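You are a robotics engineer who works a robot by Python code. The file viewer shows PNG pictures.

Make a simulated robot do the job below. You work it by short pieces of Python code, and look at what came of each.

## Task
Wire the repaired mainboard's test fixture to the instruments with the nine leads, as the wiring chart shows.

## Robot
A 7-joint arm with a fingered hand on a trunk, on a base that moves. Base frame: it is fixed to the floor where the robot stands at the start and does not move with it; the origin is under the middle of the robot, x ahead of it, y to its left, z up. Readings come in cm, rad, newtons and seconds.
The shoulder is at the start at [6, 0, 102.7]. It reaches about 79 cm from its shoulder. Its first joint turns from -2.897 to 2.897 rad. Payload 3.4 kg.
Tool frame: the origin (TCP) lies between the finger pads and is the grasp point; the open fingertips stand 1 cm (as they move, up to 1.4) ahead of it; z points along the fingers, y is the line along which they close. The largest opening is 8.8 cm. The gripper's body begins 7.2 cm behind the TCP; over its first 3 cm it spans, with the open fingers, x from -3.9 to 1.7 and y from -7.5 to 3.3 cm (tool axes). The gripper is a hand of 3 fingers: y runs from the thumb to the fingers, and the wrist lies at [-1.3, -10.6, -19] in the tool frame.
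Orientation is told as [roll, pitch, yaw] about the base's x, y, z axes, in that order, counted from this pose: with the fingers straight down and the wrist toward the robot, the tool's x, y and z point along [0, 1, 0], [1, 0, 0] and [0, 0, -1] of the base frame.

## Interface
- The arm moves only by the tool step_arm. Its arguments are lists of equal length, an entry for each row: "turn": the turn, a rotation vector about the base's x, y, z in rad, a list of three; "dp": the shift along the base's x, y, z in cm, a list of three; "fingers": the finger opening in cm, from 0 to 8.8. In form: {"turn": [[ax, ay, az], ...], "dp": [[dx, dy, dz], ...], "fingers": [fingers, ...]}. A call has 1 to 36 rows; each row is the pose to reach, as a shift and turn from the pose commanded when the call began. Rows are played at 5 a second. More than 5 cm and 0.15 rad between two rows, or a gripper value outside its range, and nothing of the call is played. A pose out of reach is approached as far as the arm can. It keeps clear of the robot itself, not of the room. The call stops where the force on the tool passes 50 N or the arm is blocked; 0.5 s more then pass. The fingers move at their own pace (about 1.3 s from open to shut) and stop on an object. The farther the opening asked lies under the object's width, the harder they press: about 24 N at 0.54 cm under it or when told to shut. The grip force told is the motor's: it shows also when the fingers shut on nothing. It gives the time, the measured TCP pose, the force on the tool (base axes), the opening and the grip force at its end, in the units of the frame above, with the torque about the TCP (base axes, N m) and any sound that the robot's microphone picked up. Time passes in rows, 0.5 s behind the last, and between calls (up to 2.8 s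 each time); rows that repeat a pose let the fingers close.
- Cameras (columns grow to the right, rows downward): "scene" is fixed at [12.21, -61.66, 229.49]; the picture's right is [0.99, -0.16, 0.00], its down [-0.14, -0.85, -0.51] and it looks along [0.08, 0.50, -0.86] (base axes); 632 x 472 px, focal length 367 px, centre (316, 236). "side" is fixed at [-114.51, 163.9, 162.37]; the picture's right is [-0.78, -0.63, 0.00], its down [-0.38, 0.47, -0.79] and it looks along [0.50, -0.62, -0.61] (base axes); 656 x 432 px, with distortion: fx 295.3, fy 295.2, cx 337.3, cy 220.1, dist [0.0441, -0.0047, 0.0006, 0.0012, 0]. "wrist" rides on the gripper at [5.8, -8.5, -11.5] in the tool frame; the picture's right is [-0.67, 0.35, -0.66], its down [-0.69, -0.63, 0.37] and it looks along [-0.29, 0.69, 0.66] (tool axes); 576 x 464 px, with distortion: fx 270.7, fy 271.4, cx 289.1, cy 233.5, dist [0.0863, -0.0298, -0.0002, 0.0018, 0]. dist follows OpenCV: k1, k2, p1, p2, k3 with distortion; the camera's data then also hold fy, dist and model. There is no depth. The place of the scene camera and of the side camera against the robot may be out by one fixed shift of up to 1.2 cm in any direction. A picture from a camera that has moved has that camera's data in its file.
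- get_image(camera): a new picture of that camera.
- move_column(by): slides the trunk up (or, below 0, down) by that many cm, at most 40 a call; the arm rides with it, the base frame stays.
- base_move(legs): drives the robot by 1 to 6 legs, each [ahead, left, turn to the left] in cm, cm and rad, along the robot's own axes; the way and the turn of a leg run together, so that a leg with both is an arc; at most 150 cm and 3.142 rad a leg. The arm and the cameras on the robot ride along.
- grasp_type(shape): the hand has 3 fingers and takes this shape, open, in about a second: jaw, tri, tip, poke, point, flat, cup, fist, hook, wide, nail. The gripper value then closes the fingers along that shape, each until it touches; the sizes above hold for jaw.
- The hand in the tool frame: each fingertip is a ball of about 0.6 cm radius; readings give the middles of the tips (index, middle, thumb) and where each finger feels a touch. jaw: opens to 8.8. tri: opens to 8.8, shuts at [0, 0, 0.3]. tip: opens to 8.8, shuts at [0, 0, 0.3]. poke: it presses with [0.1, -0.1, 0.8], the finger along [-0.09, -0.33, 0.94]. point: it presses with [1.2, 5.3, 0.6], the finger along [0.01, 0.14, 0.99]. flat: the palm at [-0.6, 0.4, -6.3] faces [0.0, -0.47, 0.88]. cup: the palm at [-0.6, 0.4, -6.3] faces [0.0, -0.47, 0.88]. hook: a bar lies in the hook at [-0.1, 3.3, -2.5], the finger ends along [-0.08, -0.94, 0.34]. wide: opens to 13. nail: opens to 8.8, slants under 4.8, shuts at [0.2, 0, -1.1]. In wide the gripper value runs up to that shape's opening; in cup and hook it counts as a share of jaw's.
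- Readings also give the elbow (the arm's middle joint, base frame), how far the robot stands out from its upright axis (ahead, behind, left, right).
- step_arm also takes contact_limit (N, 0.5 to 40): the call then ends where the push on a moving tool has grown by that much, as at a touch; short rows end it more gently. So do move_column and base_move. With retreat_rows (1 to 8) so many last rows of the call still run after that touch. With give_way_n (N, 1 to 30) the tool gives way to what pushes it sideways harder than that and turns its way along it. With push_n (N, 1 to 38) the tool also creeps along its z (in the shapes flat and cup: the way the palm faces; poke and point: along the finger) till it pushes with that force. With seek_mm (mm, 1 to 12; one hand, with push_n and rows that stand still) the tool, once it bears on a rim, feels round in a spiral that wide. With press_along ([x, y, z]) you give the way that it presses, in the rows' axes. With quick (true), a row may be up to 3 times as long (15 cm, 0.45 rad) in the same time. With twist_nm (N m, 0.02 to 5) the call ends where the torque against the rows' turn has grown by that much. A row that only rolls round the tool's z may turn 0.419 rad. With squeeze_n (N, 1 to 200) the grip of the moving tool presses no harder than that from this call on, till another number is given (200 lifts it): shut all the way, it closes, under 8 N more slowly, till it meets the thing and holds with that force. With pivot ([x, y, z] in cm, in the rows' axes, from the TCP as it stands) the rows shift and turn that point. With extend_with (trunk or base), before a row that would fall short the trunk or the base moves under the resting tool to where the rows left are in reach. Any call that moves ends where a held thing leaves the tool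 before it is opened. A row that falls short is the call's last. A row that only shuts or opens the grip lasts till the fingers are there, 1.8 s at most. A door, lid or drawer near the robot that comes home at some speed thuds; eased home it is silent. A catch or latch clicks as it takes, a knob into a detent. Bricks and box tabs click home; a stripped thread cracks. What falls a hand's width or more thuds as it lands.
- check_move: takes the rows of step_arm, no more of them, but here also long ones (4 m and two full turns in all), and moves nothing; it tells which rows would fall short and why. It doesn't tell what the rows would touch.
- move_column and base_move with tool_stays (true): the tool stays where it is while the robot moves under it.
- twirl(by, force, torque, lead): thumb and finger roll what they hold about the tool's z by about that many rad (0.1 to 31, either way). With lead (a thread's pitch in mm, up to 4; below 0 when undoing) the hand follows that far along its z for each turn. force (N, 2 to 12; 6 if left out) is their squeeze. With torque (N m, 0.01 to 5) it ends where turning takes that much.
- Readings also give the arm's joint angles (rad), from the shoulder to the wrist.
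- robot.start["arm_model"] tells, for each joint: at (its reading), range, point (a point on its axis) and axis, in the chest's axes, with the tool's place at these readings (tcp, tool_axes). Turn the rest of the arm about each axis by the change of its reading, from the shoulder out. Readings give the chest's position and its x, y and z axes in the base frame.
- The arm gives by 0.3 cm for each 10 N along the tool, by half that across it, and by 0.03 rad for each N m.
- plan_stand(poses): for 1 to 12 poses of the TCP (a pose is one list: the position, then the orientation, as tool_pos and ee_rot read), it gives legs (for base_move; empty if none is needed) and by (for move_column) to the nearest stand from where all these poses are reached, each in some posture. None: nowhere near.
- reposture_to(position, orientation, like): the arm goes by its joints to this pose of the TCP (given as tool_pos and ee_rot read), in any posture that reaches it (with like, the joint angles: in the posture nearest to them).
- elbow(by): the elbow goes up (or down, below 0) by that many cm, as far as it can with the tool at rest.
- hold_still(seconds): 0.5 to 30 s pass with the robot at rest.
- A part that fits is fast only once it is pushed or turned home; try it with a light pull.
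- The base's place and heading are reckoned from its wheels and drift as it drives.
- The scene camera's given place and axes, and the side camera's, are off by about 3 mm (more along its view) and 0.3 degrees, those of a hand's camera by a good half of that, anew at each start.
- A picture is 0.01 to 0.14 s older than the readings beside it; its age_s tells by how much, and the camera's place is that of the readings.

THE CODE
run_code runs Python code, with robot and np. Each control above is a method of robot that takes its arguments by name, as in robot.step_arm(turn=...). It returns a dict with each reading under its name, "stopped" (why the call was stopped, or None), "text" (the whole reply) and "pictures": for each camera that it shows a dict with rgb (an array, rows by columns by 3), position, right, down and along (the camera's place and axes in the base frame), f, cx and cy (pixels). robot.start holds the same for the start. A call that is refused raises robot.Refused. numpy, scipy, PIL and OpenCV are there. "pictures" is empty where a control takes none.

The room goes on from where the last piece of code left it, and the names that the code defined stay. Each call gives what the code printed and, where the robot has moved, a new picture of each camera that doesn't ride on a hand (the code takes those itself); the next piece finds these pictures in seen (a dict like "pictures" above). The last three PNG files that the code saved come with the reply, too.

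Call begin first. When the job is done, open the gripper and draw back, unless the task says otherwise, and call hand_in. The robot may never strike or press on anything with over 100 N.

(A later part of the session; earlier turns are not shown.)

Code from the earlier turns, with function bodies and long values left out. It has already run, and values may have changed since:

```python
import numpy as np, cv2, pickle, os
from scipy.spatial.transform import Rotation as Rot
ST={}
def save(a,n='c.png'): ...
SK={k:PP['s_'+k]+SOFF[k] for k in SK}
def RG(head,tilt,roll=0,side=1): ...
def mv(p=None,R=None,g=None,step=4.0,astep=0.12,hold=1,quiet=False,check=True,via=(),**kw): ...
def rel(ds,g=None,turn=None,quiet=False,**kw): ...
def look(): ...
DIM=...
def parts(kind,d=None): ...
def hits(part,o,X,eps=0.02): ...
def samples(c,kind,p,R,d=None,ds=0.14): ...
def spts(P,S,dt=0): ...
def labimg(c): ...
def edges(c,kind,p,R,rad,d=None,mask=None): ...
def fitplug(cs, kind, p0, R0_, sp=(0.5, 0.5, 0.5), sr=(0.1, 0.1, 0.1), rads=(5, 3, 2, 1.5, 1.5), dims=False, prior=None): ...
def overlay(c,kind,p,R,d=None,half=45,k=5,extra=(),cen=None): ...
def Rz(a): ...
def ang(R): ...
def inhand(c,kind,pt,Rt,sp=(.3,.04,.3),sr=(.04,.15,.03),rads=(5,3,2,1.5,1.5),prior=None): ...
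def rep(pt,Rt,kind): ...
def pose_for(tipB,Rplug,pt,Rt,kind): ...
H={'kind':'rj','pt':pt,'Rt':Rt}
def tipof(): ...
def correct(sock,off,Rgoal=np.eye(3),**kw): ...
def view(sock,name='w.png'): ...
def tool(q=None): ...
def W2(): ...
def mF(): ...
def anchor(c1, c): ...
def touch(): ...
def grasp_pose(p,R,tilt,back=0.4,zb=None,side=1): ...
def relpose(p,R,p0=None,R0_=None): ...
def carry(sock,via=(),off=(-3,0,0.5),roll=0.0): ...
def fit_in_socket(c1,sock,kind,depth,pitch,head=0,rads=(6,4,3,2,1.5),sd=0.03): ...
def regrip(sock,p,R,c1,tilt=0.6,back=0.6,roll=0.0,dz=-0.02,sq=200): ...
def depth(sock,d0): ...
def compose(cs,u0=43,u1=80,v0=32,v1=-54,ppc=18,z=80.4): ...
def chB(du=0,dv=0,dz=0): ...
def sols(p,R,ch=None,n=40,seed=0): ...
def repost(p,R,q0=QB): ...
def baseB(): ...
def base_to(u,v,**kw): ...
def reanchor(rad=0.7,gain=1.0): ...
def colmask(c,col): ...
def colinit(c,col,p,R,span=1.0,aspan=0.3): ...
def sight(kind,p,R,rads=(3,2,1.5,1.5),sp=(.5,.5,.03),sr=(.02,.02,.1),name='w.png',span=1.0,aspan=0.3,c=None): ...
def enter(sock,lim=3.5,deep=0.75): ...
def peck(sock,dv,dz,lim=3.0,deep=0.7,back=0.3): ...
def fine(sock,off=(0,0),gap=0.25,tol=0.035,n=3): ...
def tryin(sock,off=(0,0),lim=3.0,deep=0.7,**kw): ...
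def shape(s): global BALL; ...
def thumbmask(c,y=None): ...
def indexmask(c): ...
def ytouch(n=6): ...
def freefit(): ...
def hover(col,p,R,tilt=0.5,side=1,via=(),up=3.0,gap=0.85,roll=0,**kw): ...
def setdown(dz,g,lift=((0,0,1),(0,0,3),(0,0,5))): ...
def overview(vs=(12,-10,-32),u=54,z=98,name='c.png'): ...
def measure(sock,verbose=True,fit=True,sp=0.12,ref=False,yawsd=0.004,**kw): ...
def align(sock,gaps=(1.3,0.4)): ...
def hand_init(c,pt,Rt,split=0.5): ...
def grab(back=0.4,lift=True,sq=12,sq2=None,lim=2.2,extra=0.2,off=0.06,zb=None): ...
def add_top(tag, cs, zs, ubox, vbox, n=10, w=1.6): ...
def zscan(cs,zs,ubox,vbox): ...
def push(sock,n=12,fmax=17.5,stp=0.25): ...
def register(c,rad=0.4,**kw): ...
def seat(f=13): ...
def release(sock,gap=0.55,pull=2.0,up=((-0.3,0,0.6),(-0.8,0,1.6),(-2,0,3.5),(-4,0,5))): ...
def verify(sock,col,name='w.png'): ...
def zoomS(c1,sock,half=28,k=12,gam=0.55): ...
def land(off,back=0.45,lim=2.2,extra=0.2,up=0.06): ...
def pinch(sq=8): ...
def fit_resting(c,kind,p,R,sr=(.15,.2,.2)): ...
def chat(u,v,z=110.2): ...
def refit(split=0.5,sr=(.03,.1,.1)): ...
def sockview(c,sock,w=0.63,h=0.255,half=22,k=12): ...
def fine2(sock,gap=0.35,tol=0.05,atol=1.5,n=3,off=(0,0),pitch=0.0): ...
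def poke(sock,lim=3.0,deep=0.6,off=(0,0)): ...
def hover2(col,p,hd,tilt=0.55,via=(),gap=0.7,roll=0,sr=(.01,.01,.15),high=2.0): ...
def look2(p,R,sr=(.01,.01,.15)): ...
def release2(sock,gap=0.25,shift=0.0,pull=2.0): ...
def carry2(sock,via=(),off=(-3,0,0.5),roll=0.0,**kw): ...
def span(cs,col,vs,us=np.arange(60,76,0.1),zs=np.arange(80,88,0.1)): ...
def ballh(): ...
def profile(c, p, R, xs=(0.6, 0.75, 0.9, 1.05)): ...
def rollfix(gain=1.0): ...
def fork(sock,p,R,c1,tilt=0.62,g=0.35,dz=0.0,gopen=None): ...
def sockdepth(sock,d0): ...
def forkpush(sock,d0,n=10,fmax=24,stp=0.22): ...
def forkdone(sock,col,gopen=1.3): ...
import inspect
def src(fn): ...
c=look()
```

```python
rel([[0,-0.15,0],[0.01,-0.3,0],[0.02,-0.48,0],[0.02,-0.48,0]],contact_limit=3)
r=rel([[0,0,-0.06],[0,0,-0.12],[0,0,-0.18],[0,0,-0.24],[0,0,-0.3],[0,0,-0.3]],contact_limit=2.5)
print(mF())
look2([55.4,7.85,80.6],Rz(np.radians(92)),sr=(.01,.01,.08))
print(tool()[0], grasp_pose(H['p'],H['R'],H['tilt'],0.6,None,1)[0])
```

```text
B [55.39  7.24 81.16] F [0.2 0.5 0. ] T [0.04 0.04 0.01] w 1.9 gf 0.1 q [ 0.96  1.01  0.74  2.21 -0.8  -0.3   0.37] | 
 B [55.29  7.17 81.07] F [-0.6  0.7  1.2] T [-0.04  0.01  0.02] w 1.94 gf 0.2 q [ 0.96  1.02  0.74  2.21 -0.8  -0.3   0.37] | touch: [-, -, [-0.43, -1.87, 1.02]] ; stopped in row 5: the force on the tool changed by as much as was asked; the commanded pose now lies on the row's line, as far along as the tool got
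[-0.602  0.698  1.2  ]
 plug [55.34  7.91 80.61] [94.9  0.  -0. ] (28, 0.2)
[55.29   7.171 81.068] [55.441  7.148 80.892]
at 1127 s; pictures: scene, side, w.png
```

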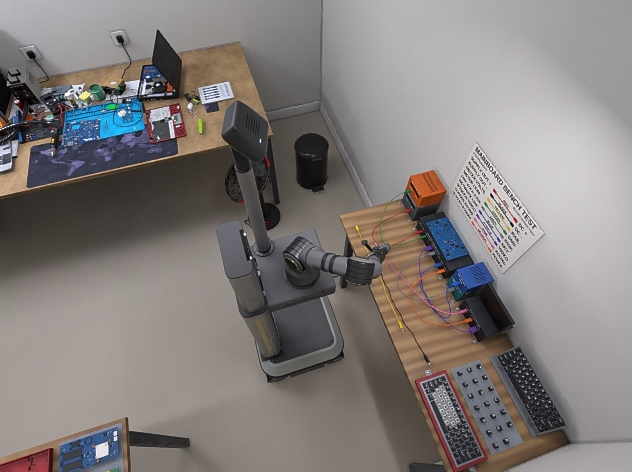

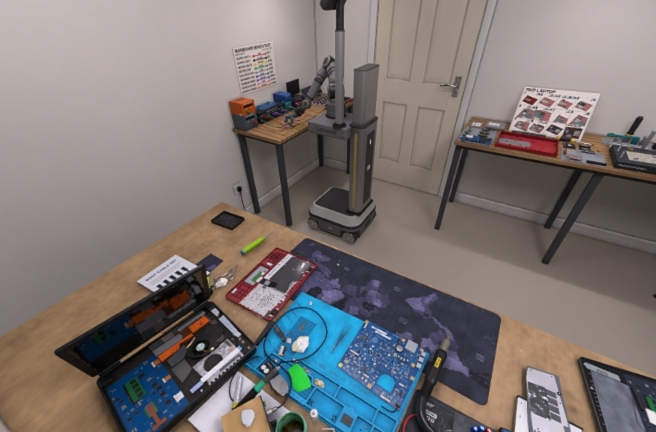

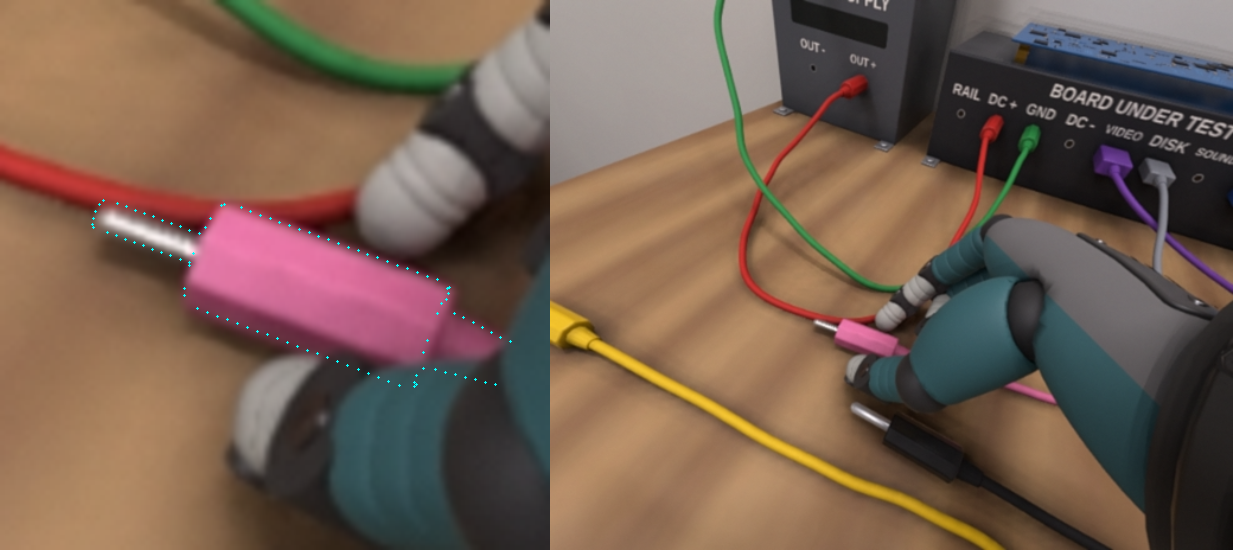

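```python
try: print(ballh())
except Exception as e: print(e)
o=pinch(7)
try: print(ballh())
except Exception as e: print(e)
save(np.hstack([o,cv2.resize(look()['rgb'],(683,550))]),'w.png')
```

```text
(0.49, -0.19)
 B [55.31  7.19 81.04] F [-0.7 -0.3  0.5] T [ 0.01  0.01 -0.01] w 0.95 gf 3.4 q [ 0.96  1.02  0.74  2.21 -0.8  -0.3   0.37] | mean force: [-0.18, -0.33, 1.33] ; touch: [[-0.01, 0.74, 0.43], -, [-0.02, -0.7, 0.39]]
 in tool [ 0.402 -0.013  0.514] axis [ 0.808 -0.058  0.586] | bench tip [54.983 10.531 80.827] head/pitch/roll deg [96.   0.5 -0. ]
(58, 0.18) touch [0.02  0.007] [[0.09, 1.1, 0.4], [-0.69, -0.21, -4.53], [0.07, -1.0, 0.23]]
(-0.05, -0.45)
at 1129 s; pictures: scene, side, w.png
```

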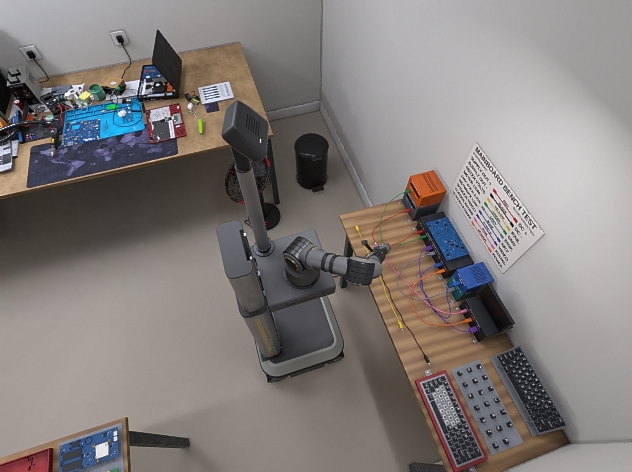

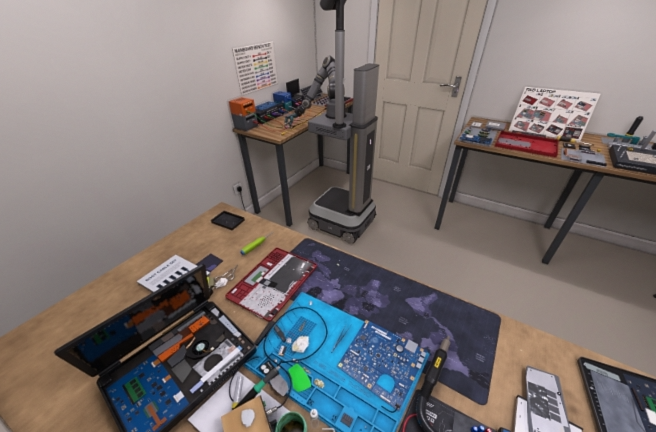

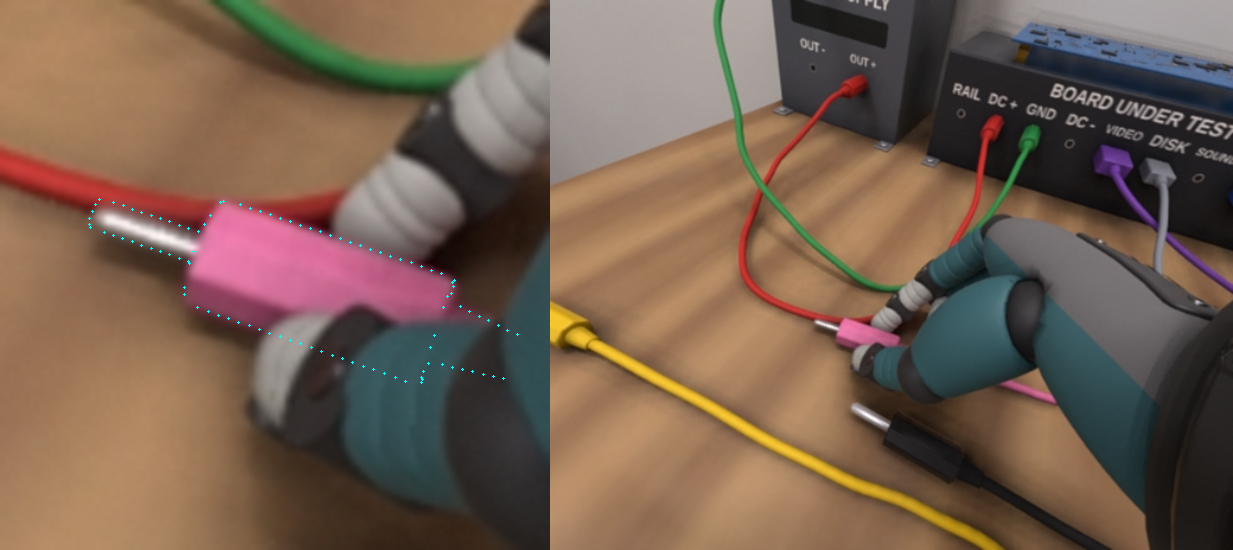

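```python
rel([[0,0,0],[0,0,0.4],[0,0,1.0],[0,0,2],[0,0,3],[0,0,4.5],[0,0,4.5]],squeeze_n=7)
o1=refit(0.4,sr=(.02,.1,.04)); print(ballh())
p,R=tool()
via=[(np.array([58,2.5,88.0]),RG(np.radians(60),0.62)),(np.array([64,-5,89.0]),RG(np.radians(20),0.62)),(np.array([70,-7.9,87.5]),RG(0.03,0.62))]
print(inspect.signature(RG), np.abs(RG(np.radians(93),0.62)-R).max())
save(np.hstack([o1,cv2.resize(look()['rgb'],(683,550))]),'w.png')
```

```text
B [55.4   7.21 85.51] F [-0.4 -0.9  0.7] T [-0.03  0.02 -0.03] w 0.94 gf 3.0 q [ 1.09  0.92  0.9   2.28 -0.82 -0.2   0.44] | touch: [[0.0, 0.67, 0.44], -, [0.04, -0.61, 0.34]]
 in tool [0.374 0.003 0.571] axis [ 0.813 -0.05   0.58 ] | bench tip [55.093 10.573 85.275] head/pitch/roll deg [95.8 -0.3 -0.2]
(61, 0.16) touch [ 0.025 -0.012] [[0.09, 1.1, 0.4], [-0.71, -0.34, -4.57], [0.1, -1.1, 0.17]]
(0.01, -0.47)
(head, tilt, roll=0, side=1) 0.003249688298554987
at 1130 s; pictures: scene, side, w.png
```

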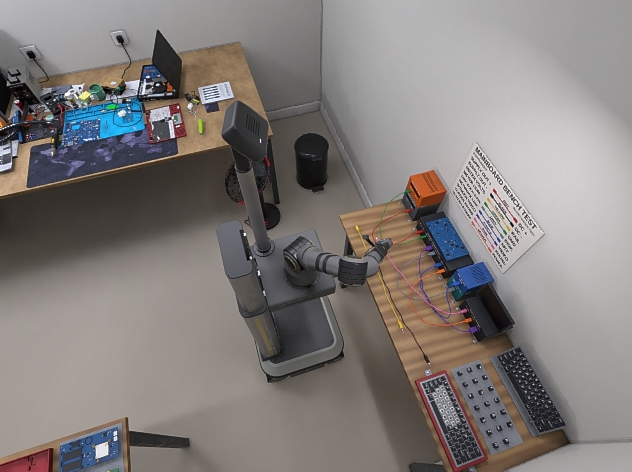

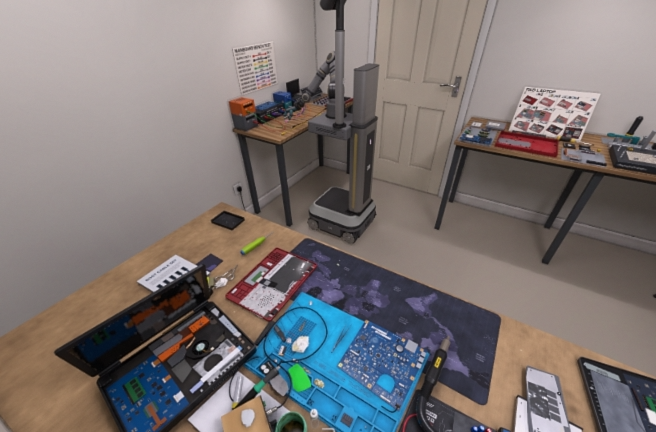

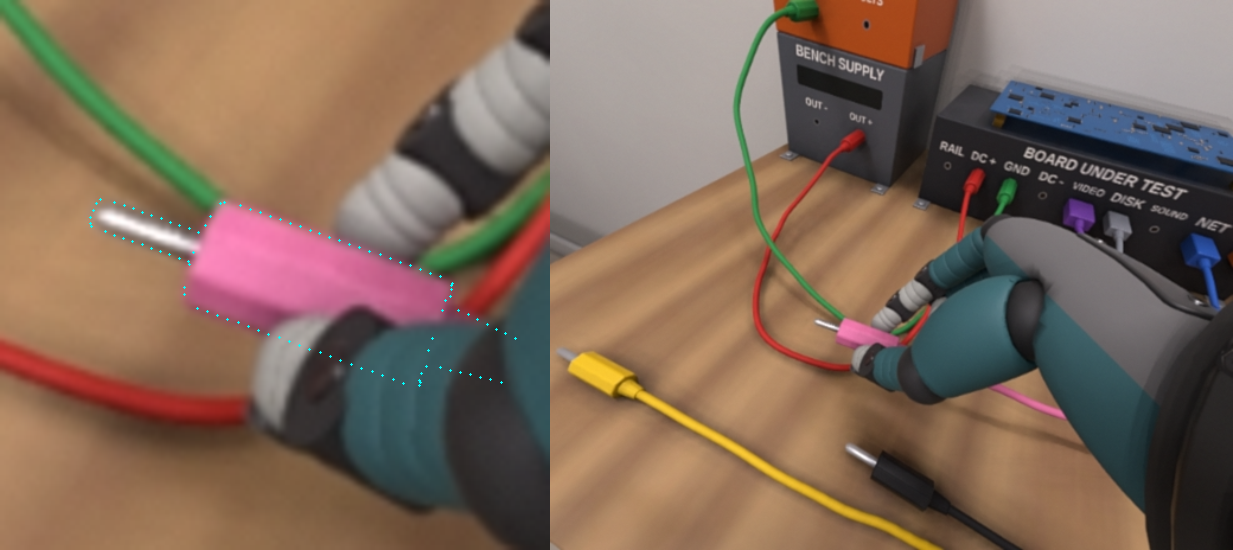

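```python
carry2('SOUND',via=via,off=(-1.8,0,0.8),roll=0.03)
o=refit(0.4); print(ballh())
measure('SOUND',ref=True,yawsd=0.03,sp=0.25)
view('SOUND')
```

```text
B [72.21 -7.86 85.4 ] F [ 1.3  0.4 -0.7] T [ 0.01 -0.   -0.02] w 0.87 gf 3.2 q [ 0.25  0.94  0.4   1.61  1.47 -0.91 -0.04] | mean force: [0.28, -0.08, -0.37] ; touch: [[-0.04, 0.66, 0.39], -, [0.08, -0.57, 0.27]]
 in tool [0.393 0.032 0.632] axis [ 0.867 -0.004  0.498] | bench tip [75.618 -8.042 85.357] head/pitch/roll deg [-2.6 -5.3  1.4]
(50, 0.11) touch [ 0.032 -0.041] [[0.09, 1.08, 0.33], [-0.71, -0.34, -4.57], [0.17, -1.1, 0.25]]
(0.1, -0.51)
 tip [-1.69 -0.13  0.9 ] hpr [-2.6 -5.3  1.4] (51, 0.15) lm 17 d [-0.01 -0.03 -0.01] pt [0.39 0.03 0.63] ax [ 0.868 -0.007  0.497] w 0.87 gf 3.2
at 1135 s; pictures: scene, side, w.png
```

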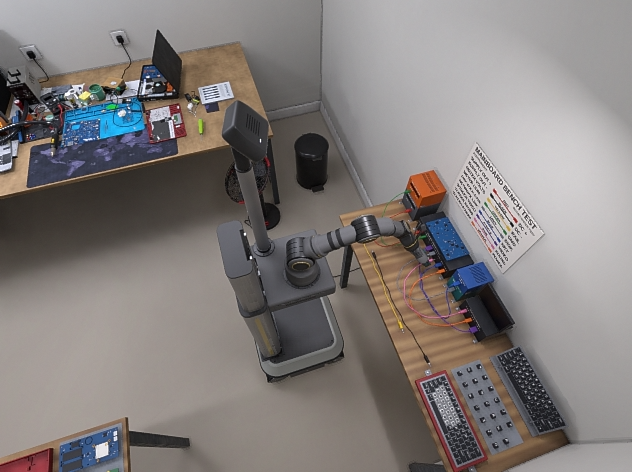

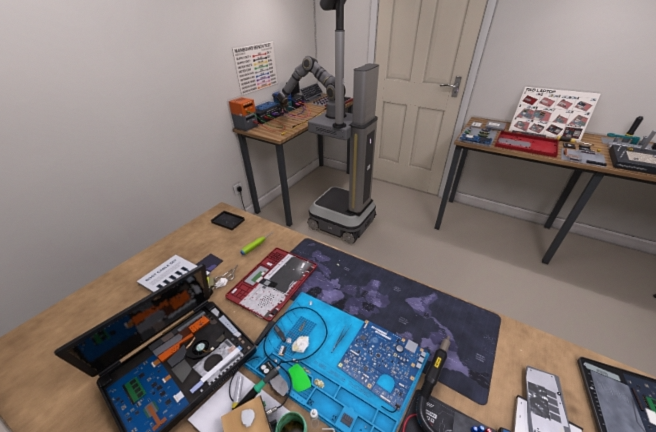

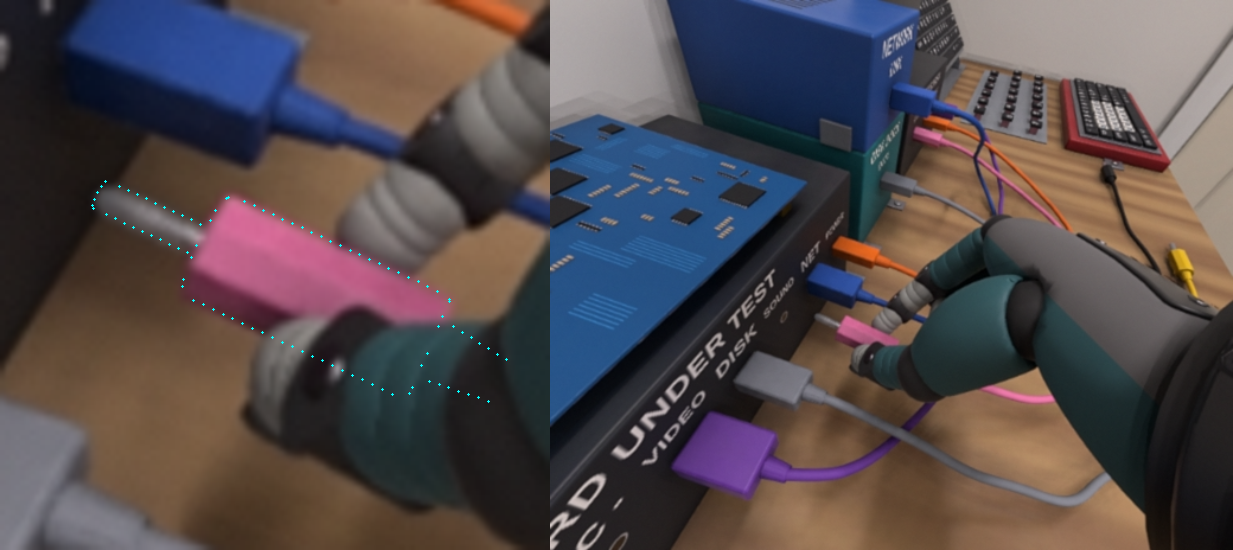

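```python
sock='SOUND'
correct(sock,[-0.9,0,0],Rot.from_euler('y',0.015).as_matrix(),contact_limit=3); measure(sock,yawsd=0.02)
fine2(sock,gap=0.4,pitch=0.8,tol=0.045)
dep=poke(sock,lim=2.5,deep=0.7); print(dep)
```

```text
tip [-0.88 -0.02  0.09] hpr [ 0.  -0.4  1.2] (46, 0.12) lm 15 d [ 0.08 -0.07 -0.04] pt [0.39 0.03 0.63] ax [ 0.874 -0.007  0.486] w 0.89 gf 3.5
 tip [-0.5  -0.07 -0.1 ] hpr [0.  0.8 1.2] (45, 0.1) lm 13 d [0.04 0.04 0.01] pt [0.4  0.02 0.62] ax [ 0.877 -0.007  0.48 ] w 0.89 gf 2.8
 tip [-0.32 -0.03  0.09] hpr [-0.   0.8  1.2] (43, 0.08) lm 13 d [ 0.08 -0.07 -0.1 ] pt [0.4  0.03 0.63] ax [ 0.877 -0.007  0.48 ] w 0.89 gf 2.7
 tip [-0.4   0.05  0.02] hpr [0.  0.8 1.1] (44, 0.11) lm 13 d [ 0.04  0.1  -0.11] pt [0.39 0.03 0.64] ax [ 0.878 -0.007  0.479] w 0.89 gf 3.4
 B [74.35 -7.91 84.89] F [-0.6 -0.6 -0.1] T [-0.01 -0.03  0.01] w 0.73 gf 5.0 q [ 0.26  1.03  0.44  1.4   1.62 -0.93 -0.36] | touch: [[0.02, 0.69, 0.37], -, [-0.01, -0.52, 0.36]] ; stopped in row 10: the force on the tool changed by as much as was asked; the commanded pose now lies on the row's line, as far along as the tool got
 tip [ 0.36 -0.01  0.04] hpr [-0.  -0.2  1.2] (34, 0.11) lm 9 d [-0.01 -0.   -0.07] pt [0.36 0.04 0.57] ax [ 0.886 -0.007  0.465] w 0.73 gf 5.0
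0.3614791369431174
at 1142 s; pictures: scene, side, w.png, z.png
```

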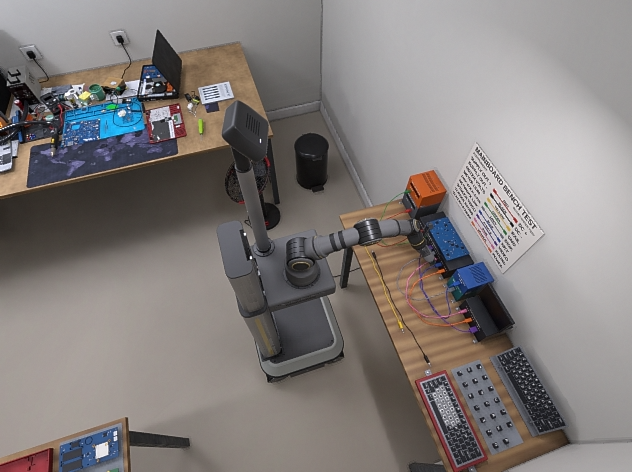

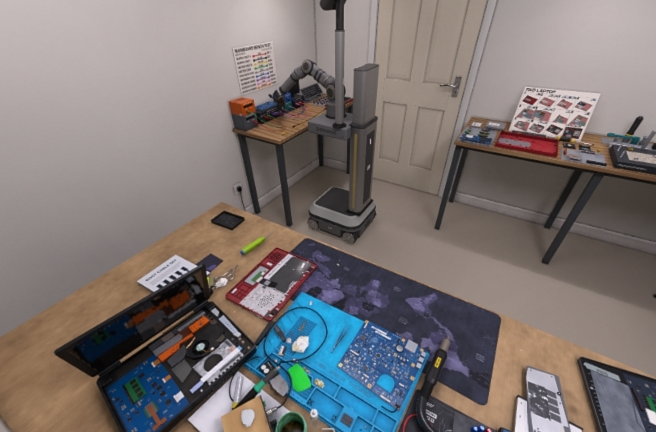

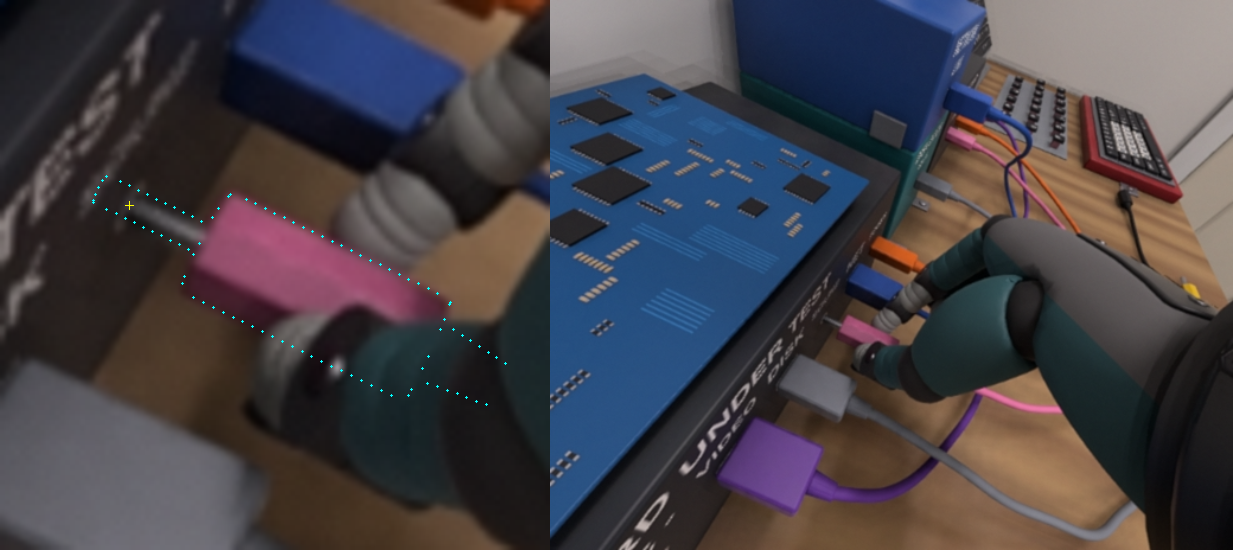

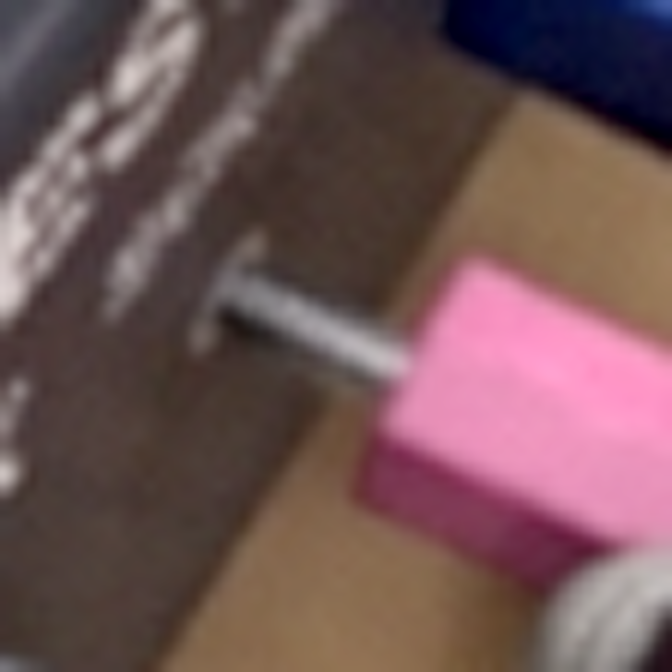

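```python
r=rel([[0.08,0,0],[0.16,0,0],[0.24,0,0],[0.24,0,0]],contact_limit=5)
measure(sock,sp=0.12,sr=(.01,.05,.01))
dep=(H['tip']-SK[sock])[0]
if dep>0.36:
    rel([[0,0,0],[-0.05,0,0],[-0.05,0,0],[-0.05,0,0]],g=1.4)
    c1=register(look())[0]; c1['pmask']=thumbmask(c1); p,R=fit_in_socket(c1,sock,'jack',dep,0,0)
    save(np.hstack([overlay(c1,'jack',p,R,half=55),cv2.resize(c1['rgb'],(683,550))]),'w.png')
```

```text
B [74.47 -7.88 84.88] F [-2.8  0.8 -1.2] T [0.01 0.03 0.01] w 0.93 gf 6.8 q [ 0.25  1.04  0.44  1.39  1.62 -0.94 -0.37] | touch: [[0.07, 0.85, 0.4], -, [-0.04, -0.52, 0.28]]
 tip [0.39 0.02 0.08] hpr [-0.1 -1.   1.1] (33, 0.2) lm 9 d [ 0.02  0.01 -0.06] pt [0.25 0.06 0.52] ax [ 0.892 -0.007  0.452] w 0.93 gf 6.8
 B [74.52 -7.81 84.9 ] F [-0.   0.5  0.3] T [-0.03  0.02 -0.01] w 1.36 gf 0.2 q [ 0.25  1.04  0.44  1.39  1.62 -0.94 -0.37] | mean force: [-0.37, 0.31, 0.76] ; touch: [[-0.05, 2.4, -0.65], -, -]
register n 9 d [ 0.091 -0.028 -0.085] mrad [ 1.4  0.3 -0.8]
 depth 0.36 p [74.92 -7.83 84.39] hpr [-2.8 -1.2  0. ] (32, 0.11)
at 1145 s; pictures: scene, side, w.png
```

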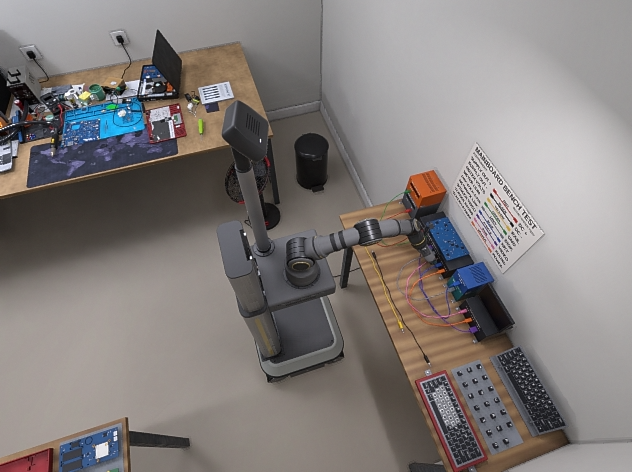

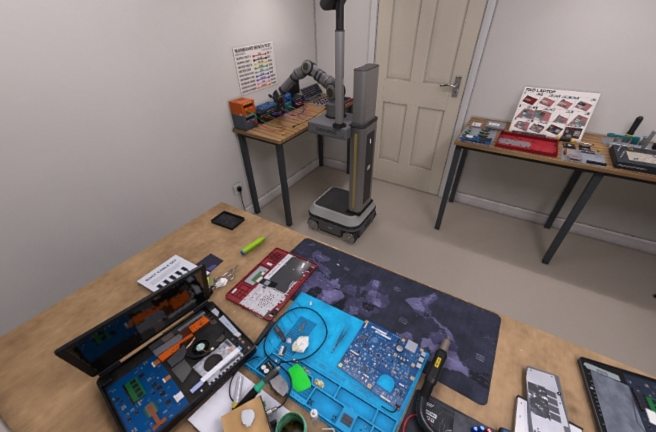

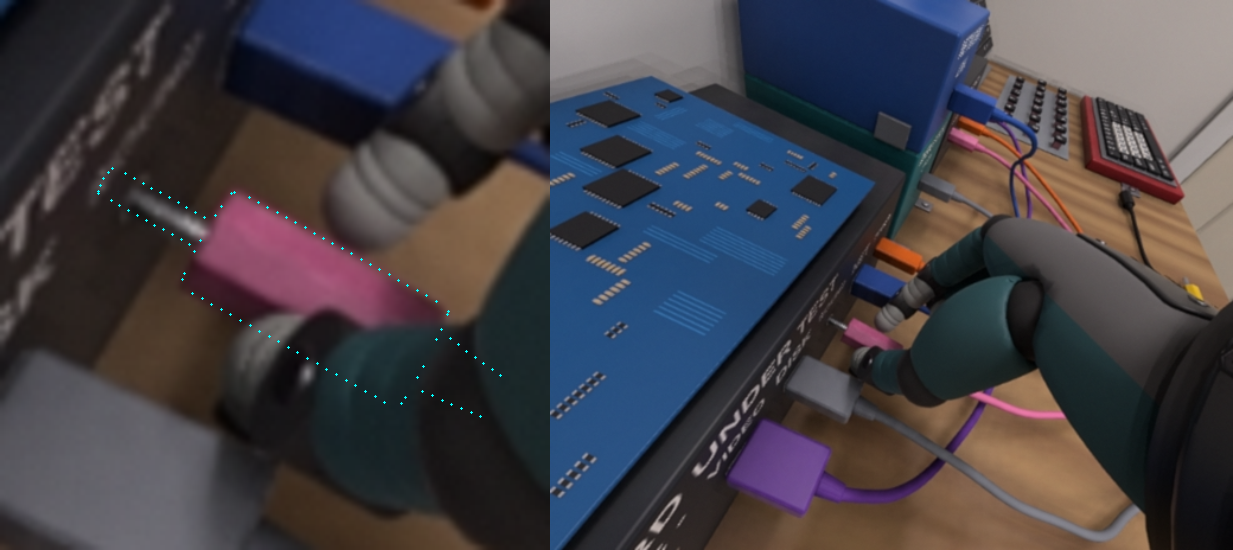

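```python
fork(sock,p,R,c1)
d0=sockdepth(sock,0.36)
save(np.hstack([overlay(H['c'],'jack',H['p'],H['R'],half=55),cv2.resize(H['c']['rgb'],(683,550))]),'w.png')
```

```text
fork residual [0.07 0.03 0.02] 16
 B [72.62 -7.88 84.72] F [ 0.1 -0.6 -0.5] T [-0.02  0.   -0.03] w 0.39 gf 0.2 q [ 0.22  0.96  0.37  1.6   1.4  -0.89 -0.02] | mean force: [-0.4, -0.36, 0.45] ; stopped in row 4: the held thing left the tool; the commanded pose is now the measured one
 depth 0.36 p [74.93 -7.82 84.3 ] hpr [-3.3 -3.5 -0. ] (50, 0.18)
at 1149 s; pictures: scene, side, w.png
```

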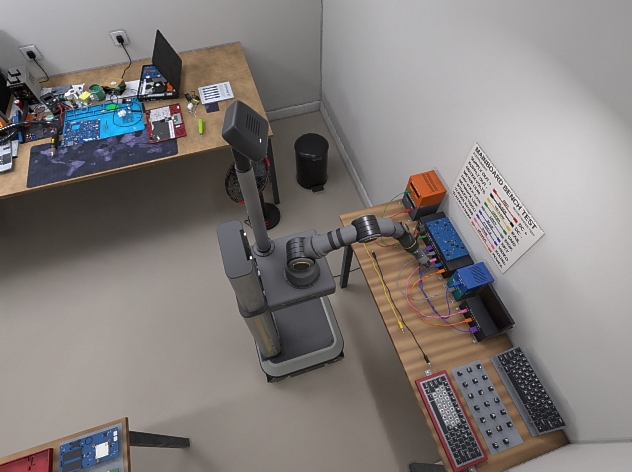

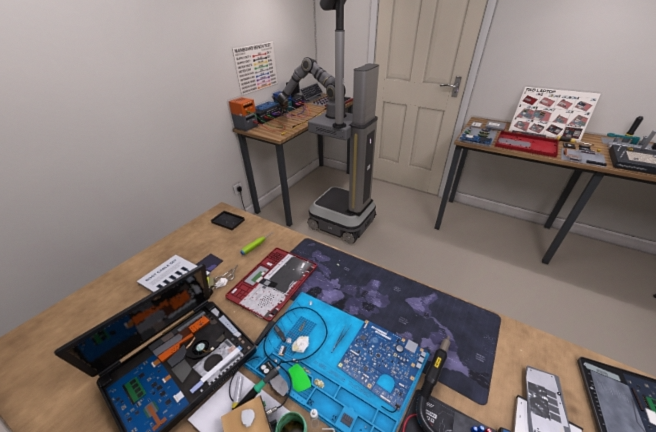

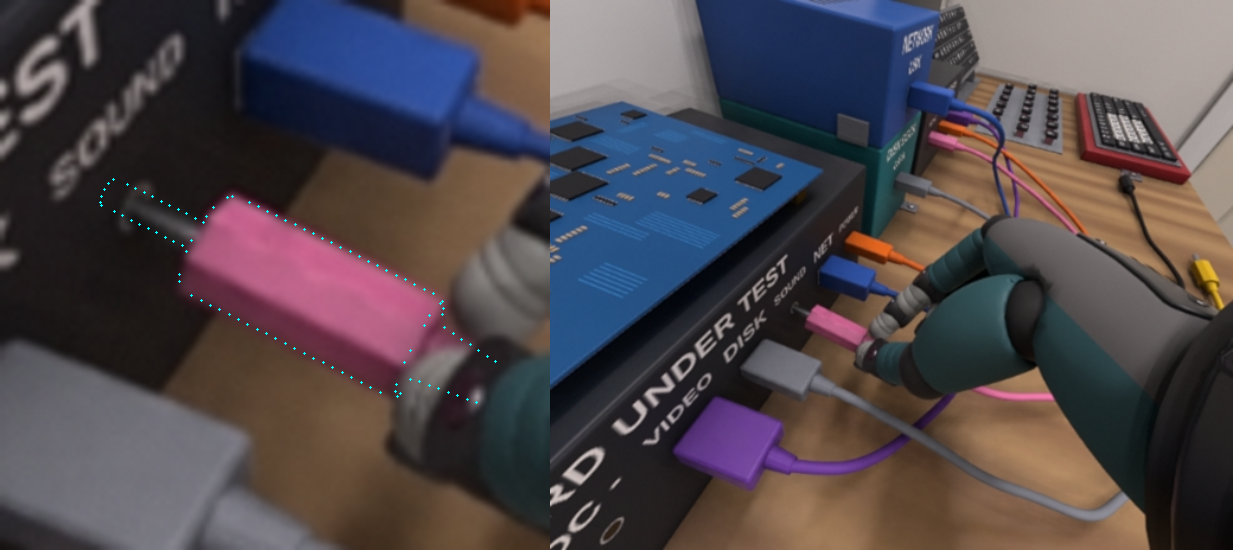

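```python
c1=H['c']; p,R=H['p'],H['R']
tips=np.array(c1['tips']); tb=c1['TP']+tips@c1['TR'].T; print(tb.round(2), 'boot',(p-R[:,0]*2.1).round(2))
bt=p-R[:,0]*2.1; m=(tb[0]+tb[2])/2; e=bt-m; print(e.round(2))
rel([[0,0,0]]*2,g=1.0,quiet=True)
rel([[0,e[1],e[2]]]*3,quiet=True)
rel([[0,0,0]]*4,g=0.3,squeeze_n=200)
d0=sockdepth(sock,0.36); c1=H['c']; tb=c1['TP']+np.array(c1['tips'])@c1['TR'].T; print(tb.round(2))
save(np.hstack([overlay(H['c'],'jack',H['p'],H['R'],half=55),cv2.resize(H['c']['rgb'],(683,550))]),'w.png')
```

```text
[[72.89 -8.66 84.41]
 [69.7  -7.57 87.5 ]
 [72.77 -7.06 84.47]] boot [72.84 -7.7  84.17]
[ 0.01  0.16 -0.27]
 B [72.56 -7.63 84.49] F [ 0.5 -0.7  0. ] T [ 0.01 -0.02  0.  ] w 0.46 gf 6.7 q [ 0.22  0.97  0.37  1.6   1.4  -0.89 -0.01] | mean force: [-0.27, -0.57, 0.01] ; stopped in row 4: the held thing left the tool; the commanded pose is now the measured one
 depth 0.17 p [74.76 -7.64 84.25] hpr [-7.  -4.4  0.3] (17, 0.6)
[[72.93 -7.96 84.45]
 [69.61 -7.33 87.35]
 [72.29 -7.49 84.13]]
at 1153 s; pictures: scene, side, w.png
```

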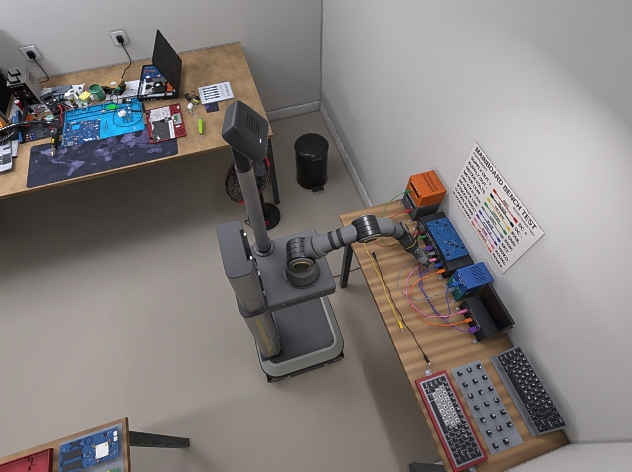

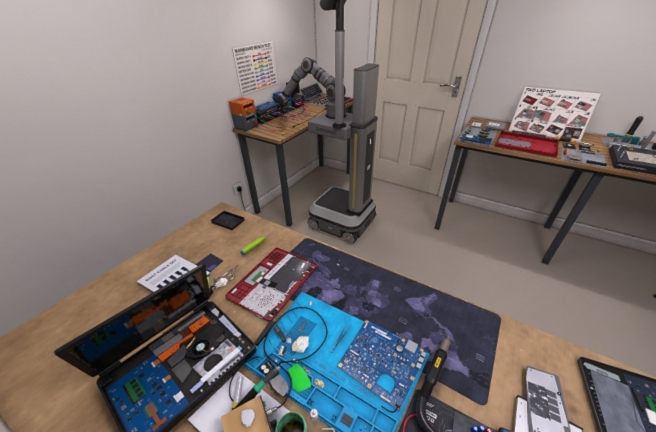

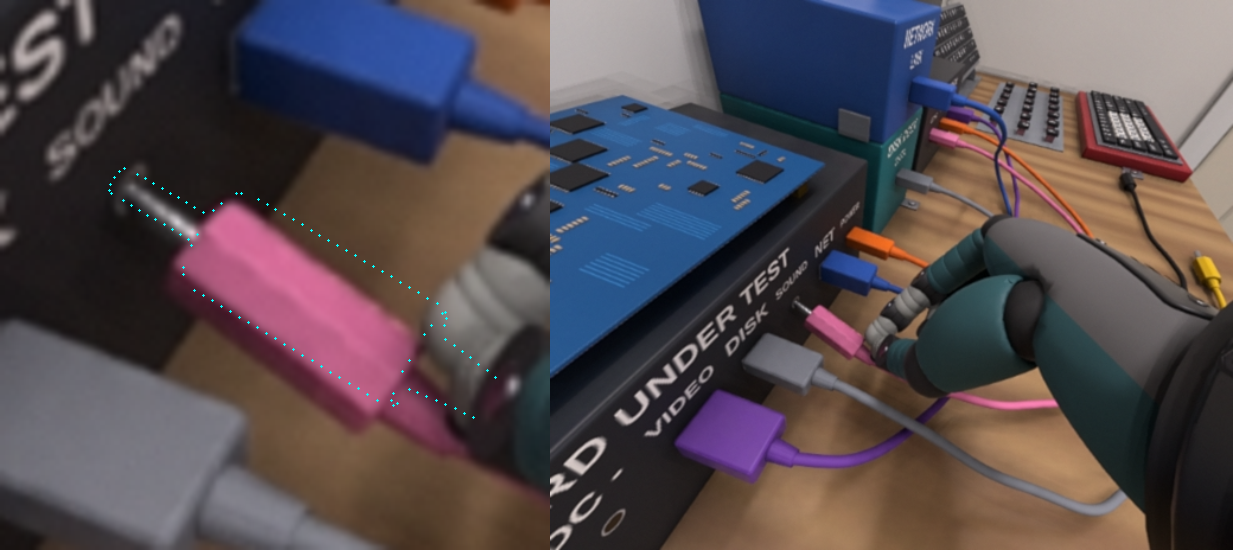

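```python
c1=register(look())[0]; c1['pmask']=thumbmask(c1)
for pit in (-0.2,-0.3,-0.4):
  for hd in (-0.05,-0.15):
    try: p,R=fit_in_socket(c1,sock,'jack',0.25,pit,hd)
    except Exception as e: print(e)
print(ST['r'].get('touch'))
```

```text
register n 16 d [ 0.098 -0.037 -0.099] mrad [-0.3  1.   0.2]
 depth 0.27 p [74.93 -7.49 83.97] hpr [-10.8 -11.2   1.5] (50, 0.21)
 depth 0.26 p [74.92 -7.48 83.98] hpr [-11.  -10.8   0.4] (51, 0.18)
 depth 0.28 p [74.95 -7.53 83.92] hpr [-10.1 -12.3   1.8] (50, 0.34)
 depth 0.27 p [74.94 -7.52 83.93] hpr [-10.3 -12.1   0.4] (50, 0.23)
 depth 0.32 p [75.01 -7.62 83.79] hpr [ -7.8 -15.6   1.6] (44, 0.31)
 depth 0.3 p [74.98 -7.57 83.86] hpr [ -9.1 -14.    0.1] (49, 0.33)
None
at 1153 s; pictures: none, as the robot has not moved
```

```python
rel([[0,0,0.2],[0,0,0.45],[0,0,0.7],[0,0,0.7]],quiet=True)
rel([[0,0,0]]*3,g=1.6,squeeze_n=7)
c1=register(look())[0]; c1['pmask']=thumbmask(c1)
for pit,hd in ((-0.1,-0.1),(-0.2,-0.15),(-0.3,-0.15)):
    try: p,R=fit_in_socket(c1,sock,'jack',0.25,pit,hd)
    except Exception as e: print(e)
p,R=fit_in_socket(c1,sock,'jack',0.25,-0.2,-0.15)
save(np.hstack([overlay(c1,'jack',p,R,half=55),cv2.resize(c1['rgb'],(683,550))]),'w.png'); print(DIM)
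```

```text
B [72.66 -7.7  85.22] F [ 0.3 -0.6  0.4] T [-0.01  0.03  0.02] w 1.57 gf 0.0 q [ 0.22  0.95  0.37  1.6   1.42 -0.9  -0.02] | mean force: [0.03, 0.15, -0.03]
register n 16 d [ 0.019  0.056 -0.156] mrad [-0.1  0.7  1.2]
 depth 0.22 p [74.82 -7.68 84.2 ] hpr [-6.2 -5.7 -0. ] (54, 0.31)
 depth 0.23 p [74.83 -7.7  84.17] hpr [-5.8 -6.3 -0.5] (55, 0.24)
 depth 0.24 p [74.84 -7.72 84.14] hpr [-5.2 -7.1 -0.8] (55, 0.31)
 depth 0.23 p [74.83 -7.7  84.17] hpr [-5.8 -6.3 -0.5] (55, 0.24)
{'ban': [2.77, 1.18, 1.18, 1.64, 0.39, 0.39], 'jack': [2.77, 1.15, 1.15, 1.35, 0.34, 0.34], 'rj': [2.77, 1.45, 1.15, 1.25, 1.15, 0.76], 'hdmi': [2.76, 1.95, 0.92, 0.9, 1.41, 0.42], 'usbc': [2.75, 1.24, 0.6, 0.65, 0.81, 0.22], 'usba': [2.77, 1.5, 0.8, 0.85, 1.18, 0.43]}
at 1155 s; pictures: scene, side, w.png
```

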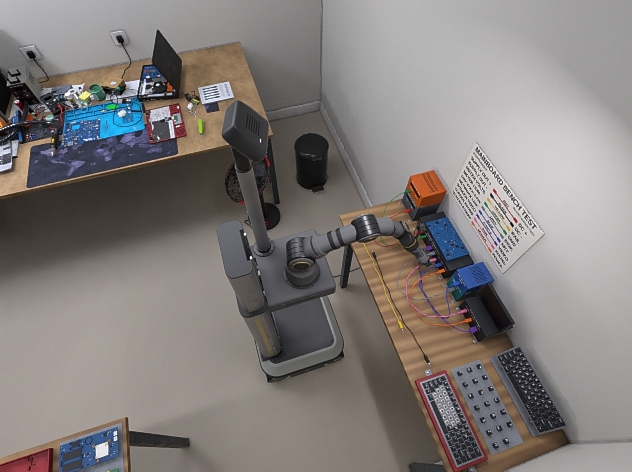

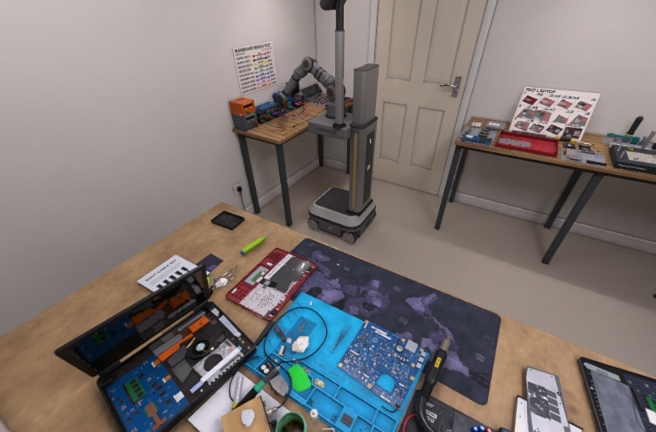

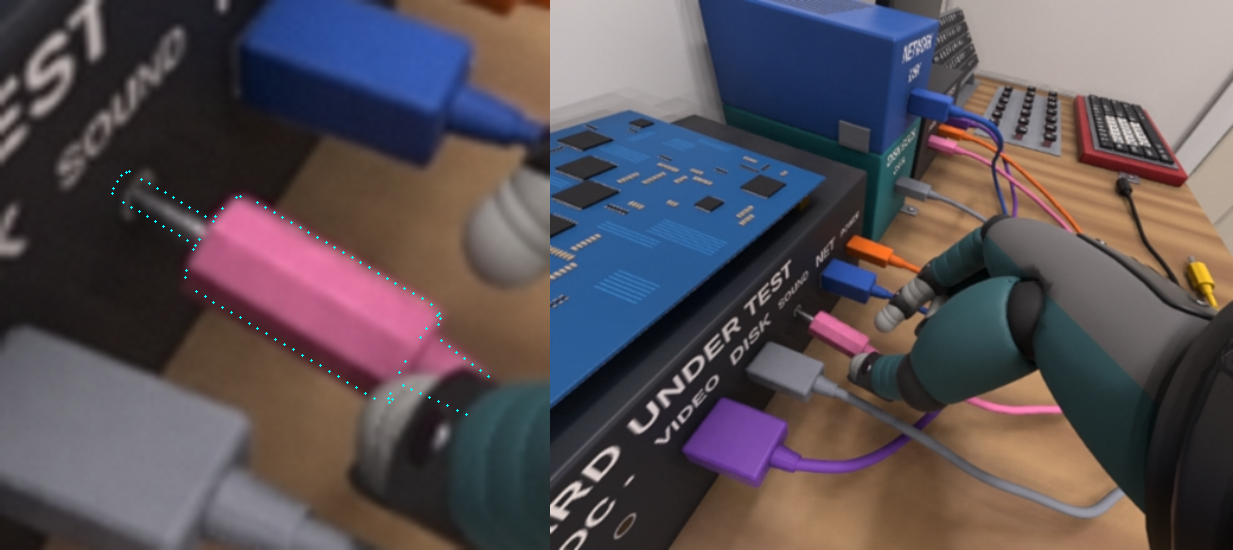

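```python
def regrip2(sock,p,R,c1,tilt=0.62,back=0.7,dz=-0.03,sq=8,g=1.7):
    Rg=RG(0,tilt); cpt=p-R[:,0]*back; cpt[2]+=dz
    pg=cpt-Rg@np.array([0.08,0.0,0.3]); d,tv=relpose(pg,Rg,c1['TP'],c1['TR'])
    n=int(max(3,np.ceil(np.linalg.norm(tv)/0.04),np.ceil(np.linalg.norm(d)/0.4)))
    rel([d*i/n for i in range(1,n+1)]+[d],turn=[tv*i/n for i in range(1,n+1)]+[tv],g=g,contact_limit=3)
    c1=register(look(),verbose=False,sp=0.15)[0]; c1['pmask']=thumbmask(c1); d=pg-c1['TP']; print(' regrip residual',d.round(2))
    if 0.05<np.abs(d).max()<0.4: rel([d,d,d],quiet=True)
    c1=register(look(),verbose=False,sp=0.15)[0]; c1['pmask']=thumbmask(c1)
    a=ang(R); p,R=fit_in_socket(c1,sock,H['kind'],(p+R[:,0]*(DIM[H['kind']][0]/2+DIM[H['kind']][3]))[0]-77.3,a[1],a[0],rads=(3,2,1.5))
    print(' tips',(c1['TP']+np.array(c1['tips'])@c1['TR'].T)[[0,2]].round(2),'want',(p-R[:,0]*back).round(2))
    save(np.hstack([overlay(c1,H['kind'],p,R,half=55),cv2.resize(c1['rgb'],(683,550))]),'w.png')
    return p,R,c1
p,R,c1=regrip2(sock,p,R,c1)
```

```text
B [73.83 -7.68 84.35] F [ 0.3 -0.  -0.2] T [ 0.04 -0.04 -0.03] w 1.57 gf 0.0 q [ 0.21  1.    0.37  1.53  1.42 -0.89 -0.05] | touch: [-, -, [0.26, -2.05, 0.26]]
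 regrip residual [0.05 0.03 0.04]
 depth 0.23 p [74.83 -7.68 84.17] hpr [-6.  -6.4  0. ] (44, 0.13)
 tips [[74.04 -9.14 84.1 ]
 [73.97 -6.09 83.95]] want [74.14 -7.61 84.09]
at 1156 s; pictures: scene, side, w.png
```

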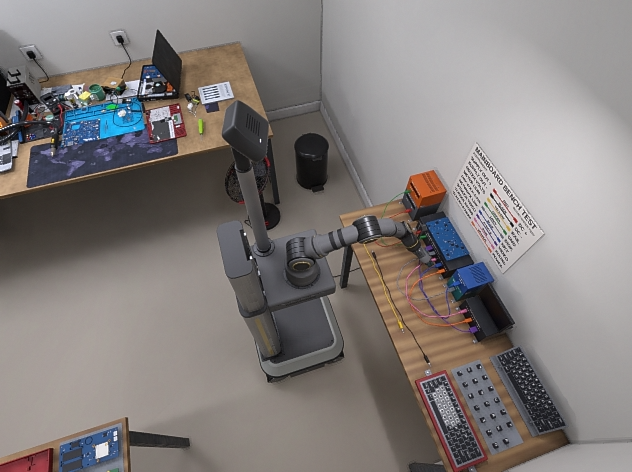

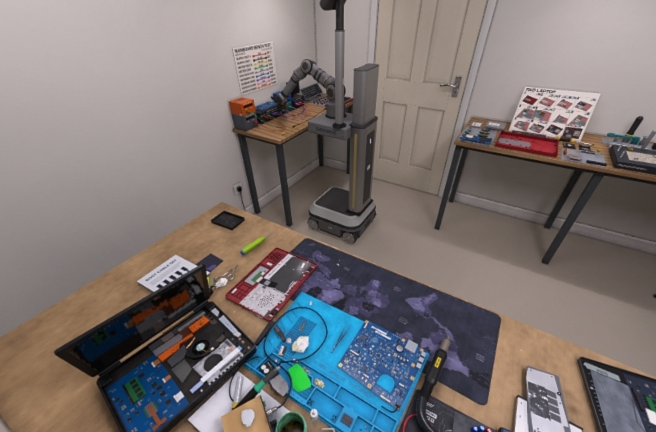

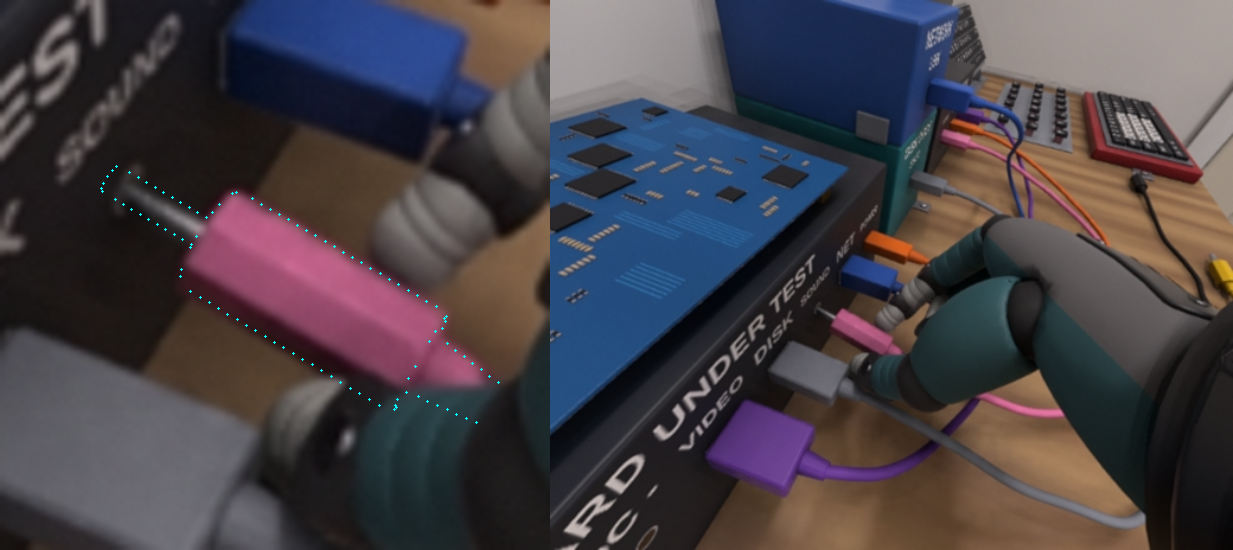

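```python
rel([[0.03,0,0]]*4,g=0.0,squeeze_n=10)
c=look(); c1,x,n=register(c,verbose=False,sp=0.15)
H['pt']=c1['TR'].T@(p-c1['TP']); H['Rt']=c1['TR'].T@R; H.pop('bias',None)
c1['pmask']=thumbmask(c1); a=ang(R); p,R=fit_in_socket(c1,sock,'jack',0.23,a[1],a[0],rads=(3,2,1.5))
tb=(c1['TP']+np.array(c1['tips'])@c1['TR'].T)[[0,2]]; print(tb.round(2))
save(np.hstack([overlay(c1,'jack',p,R,half=55),cv2.resize(c1['rgb'],(683,550))]),'w.png')
```

```text
B [73.85 -7.7  84.36] F [-1.2 -0.7  0.5] T [ 0.02 -0.02  0.  ] w 0.82 gf 10.1 q [ 0.21  1.01  0.37  1.53  1.42 -0.89 -0.05] | mean force: [-0.68, -0.36, 0.12] ; touch: [[0.13, 0.63, 0.29], -, [-0.02, -0.53, 0.18]]
 depth 0.22 p [74.81 -7.66 84.23] hpr [-6.7 -4.9  0. ] (40, 0.16)
[[74.05 -8.66 83.9 ]
 [73.94 -6.68 84.1 ]]
at 1158 s; pictures: scene, side, w.png
```

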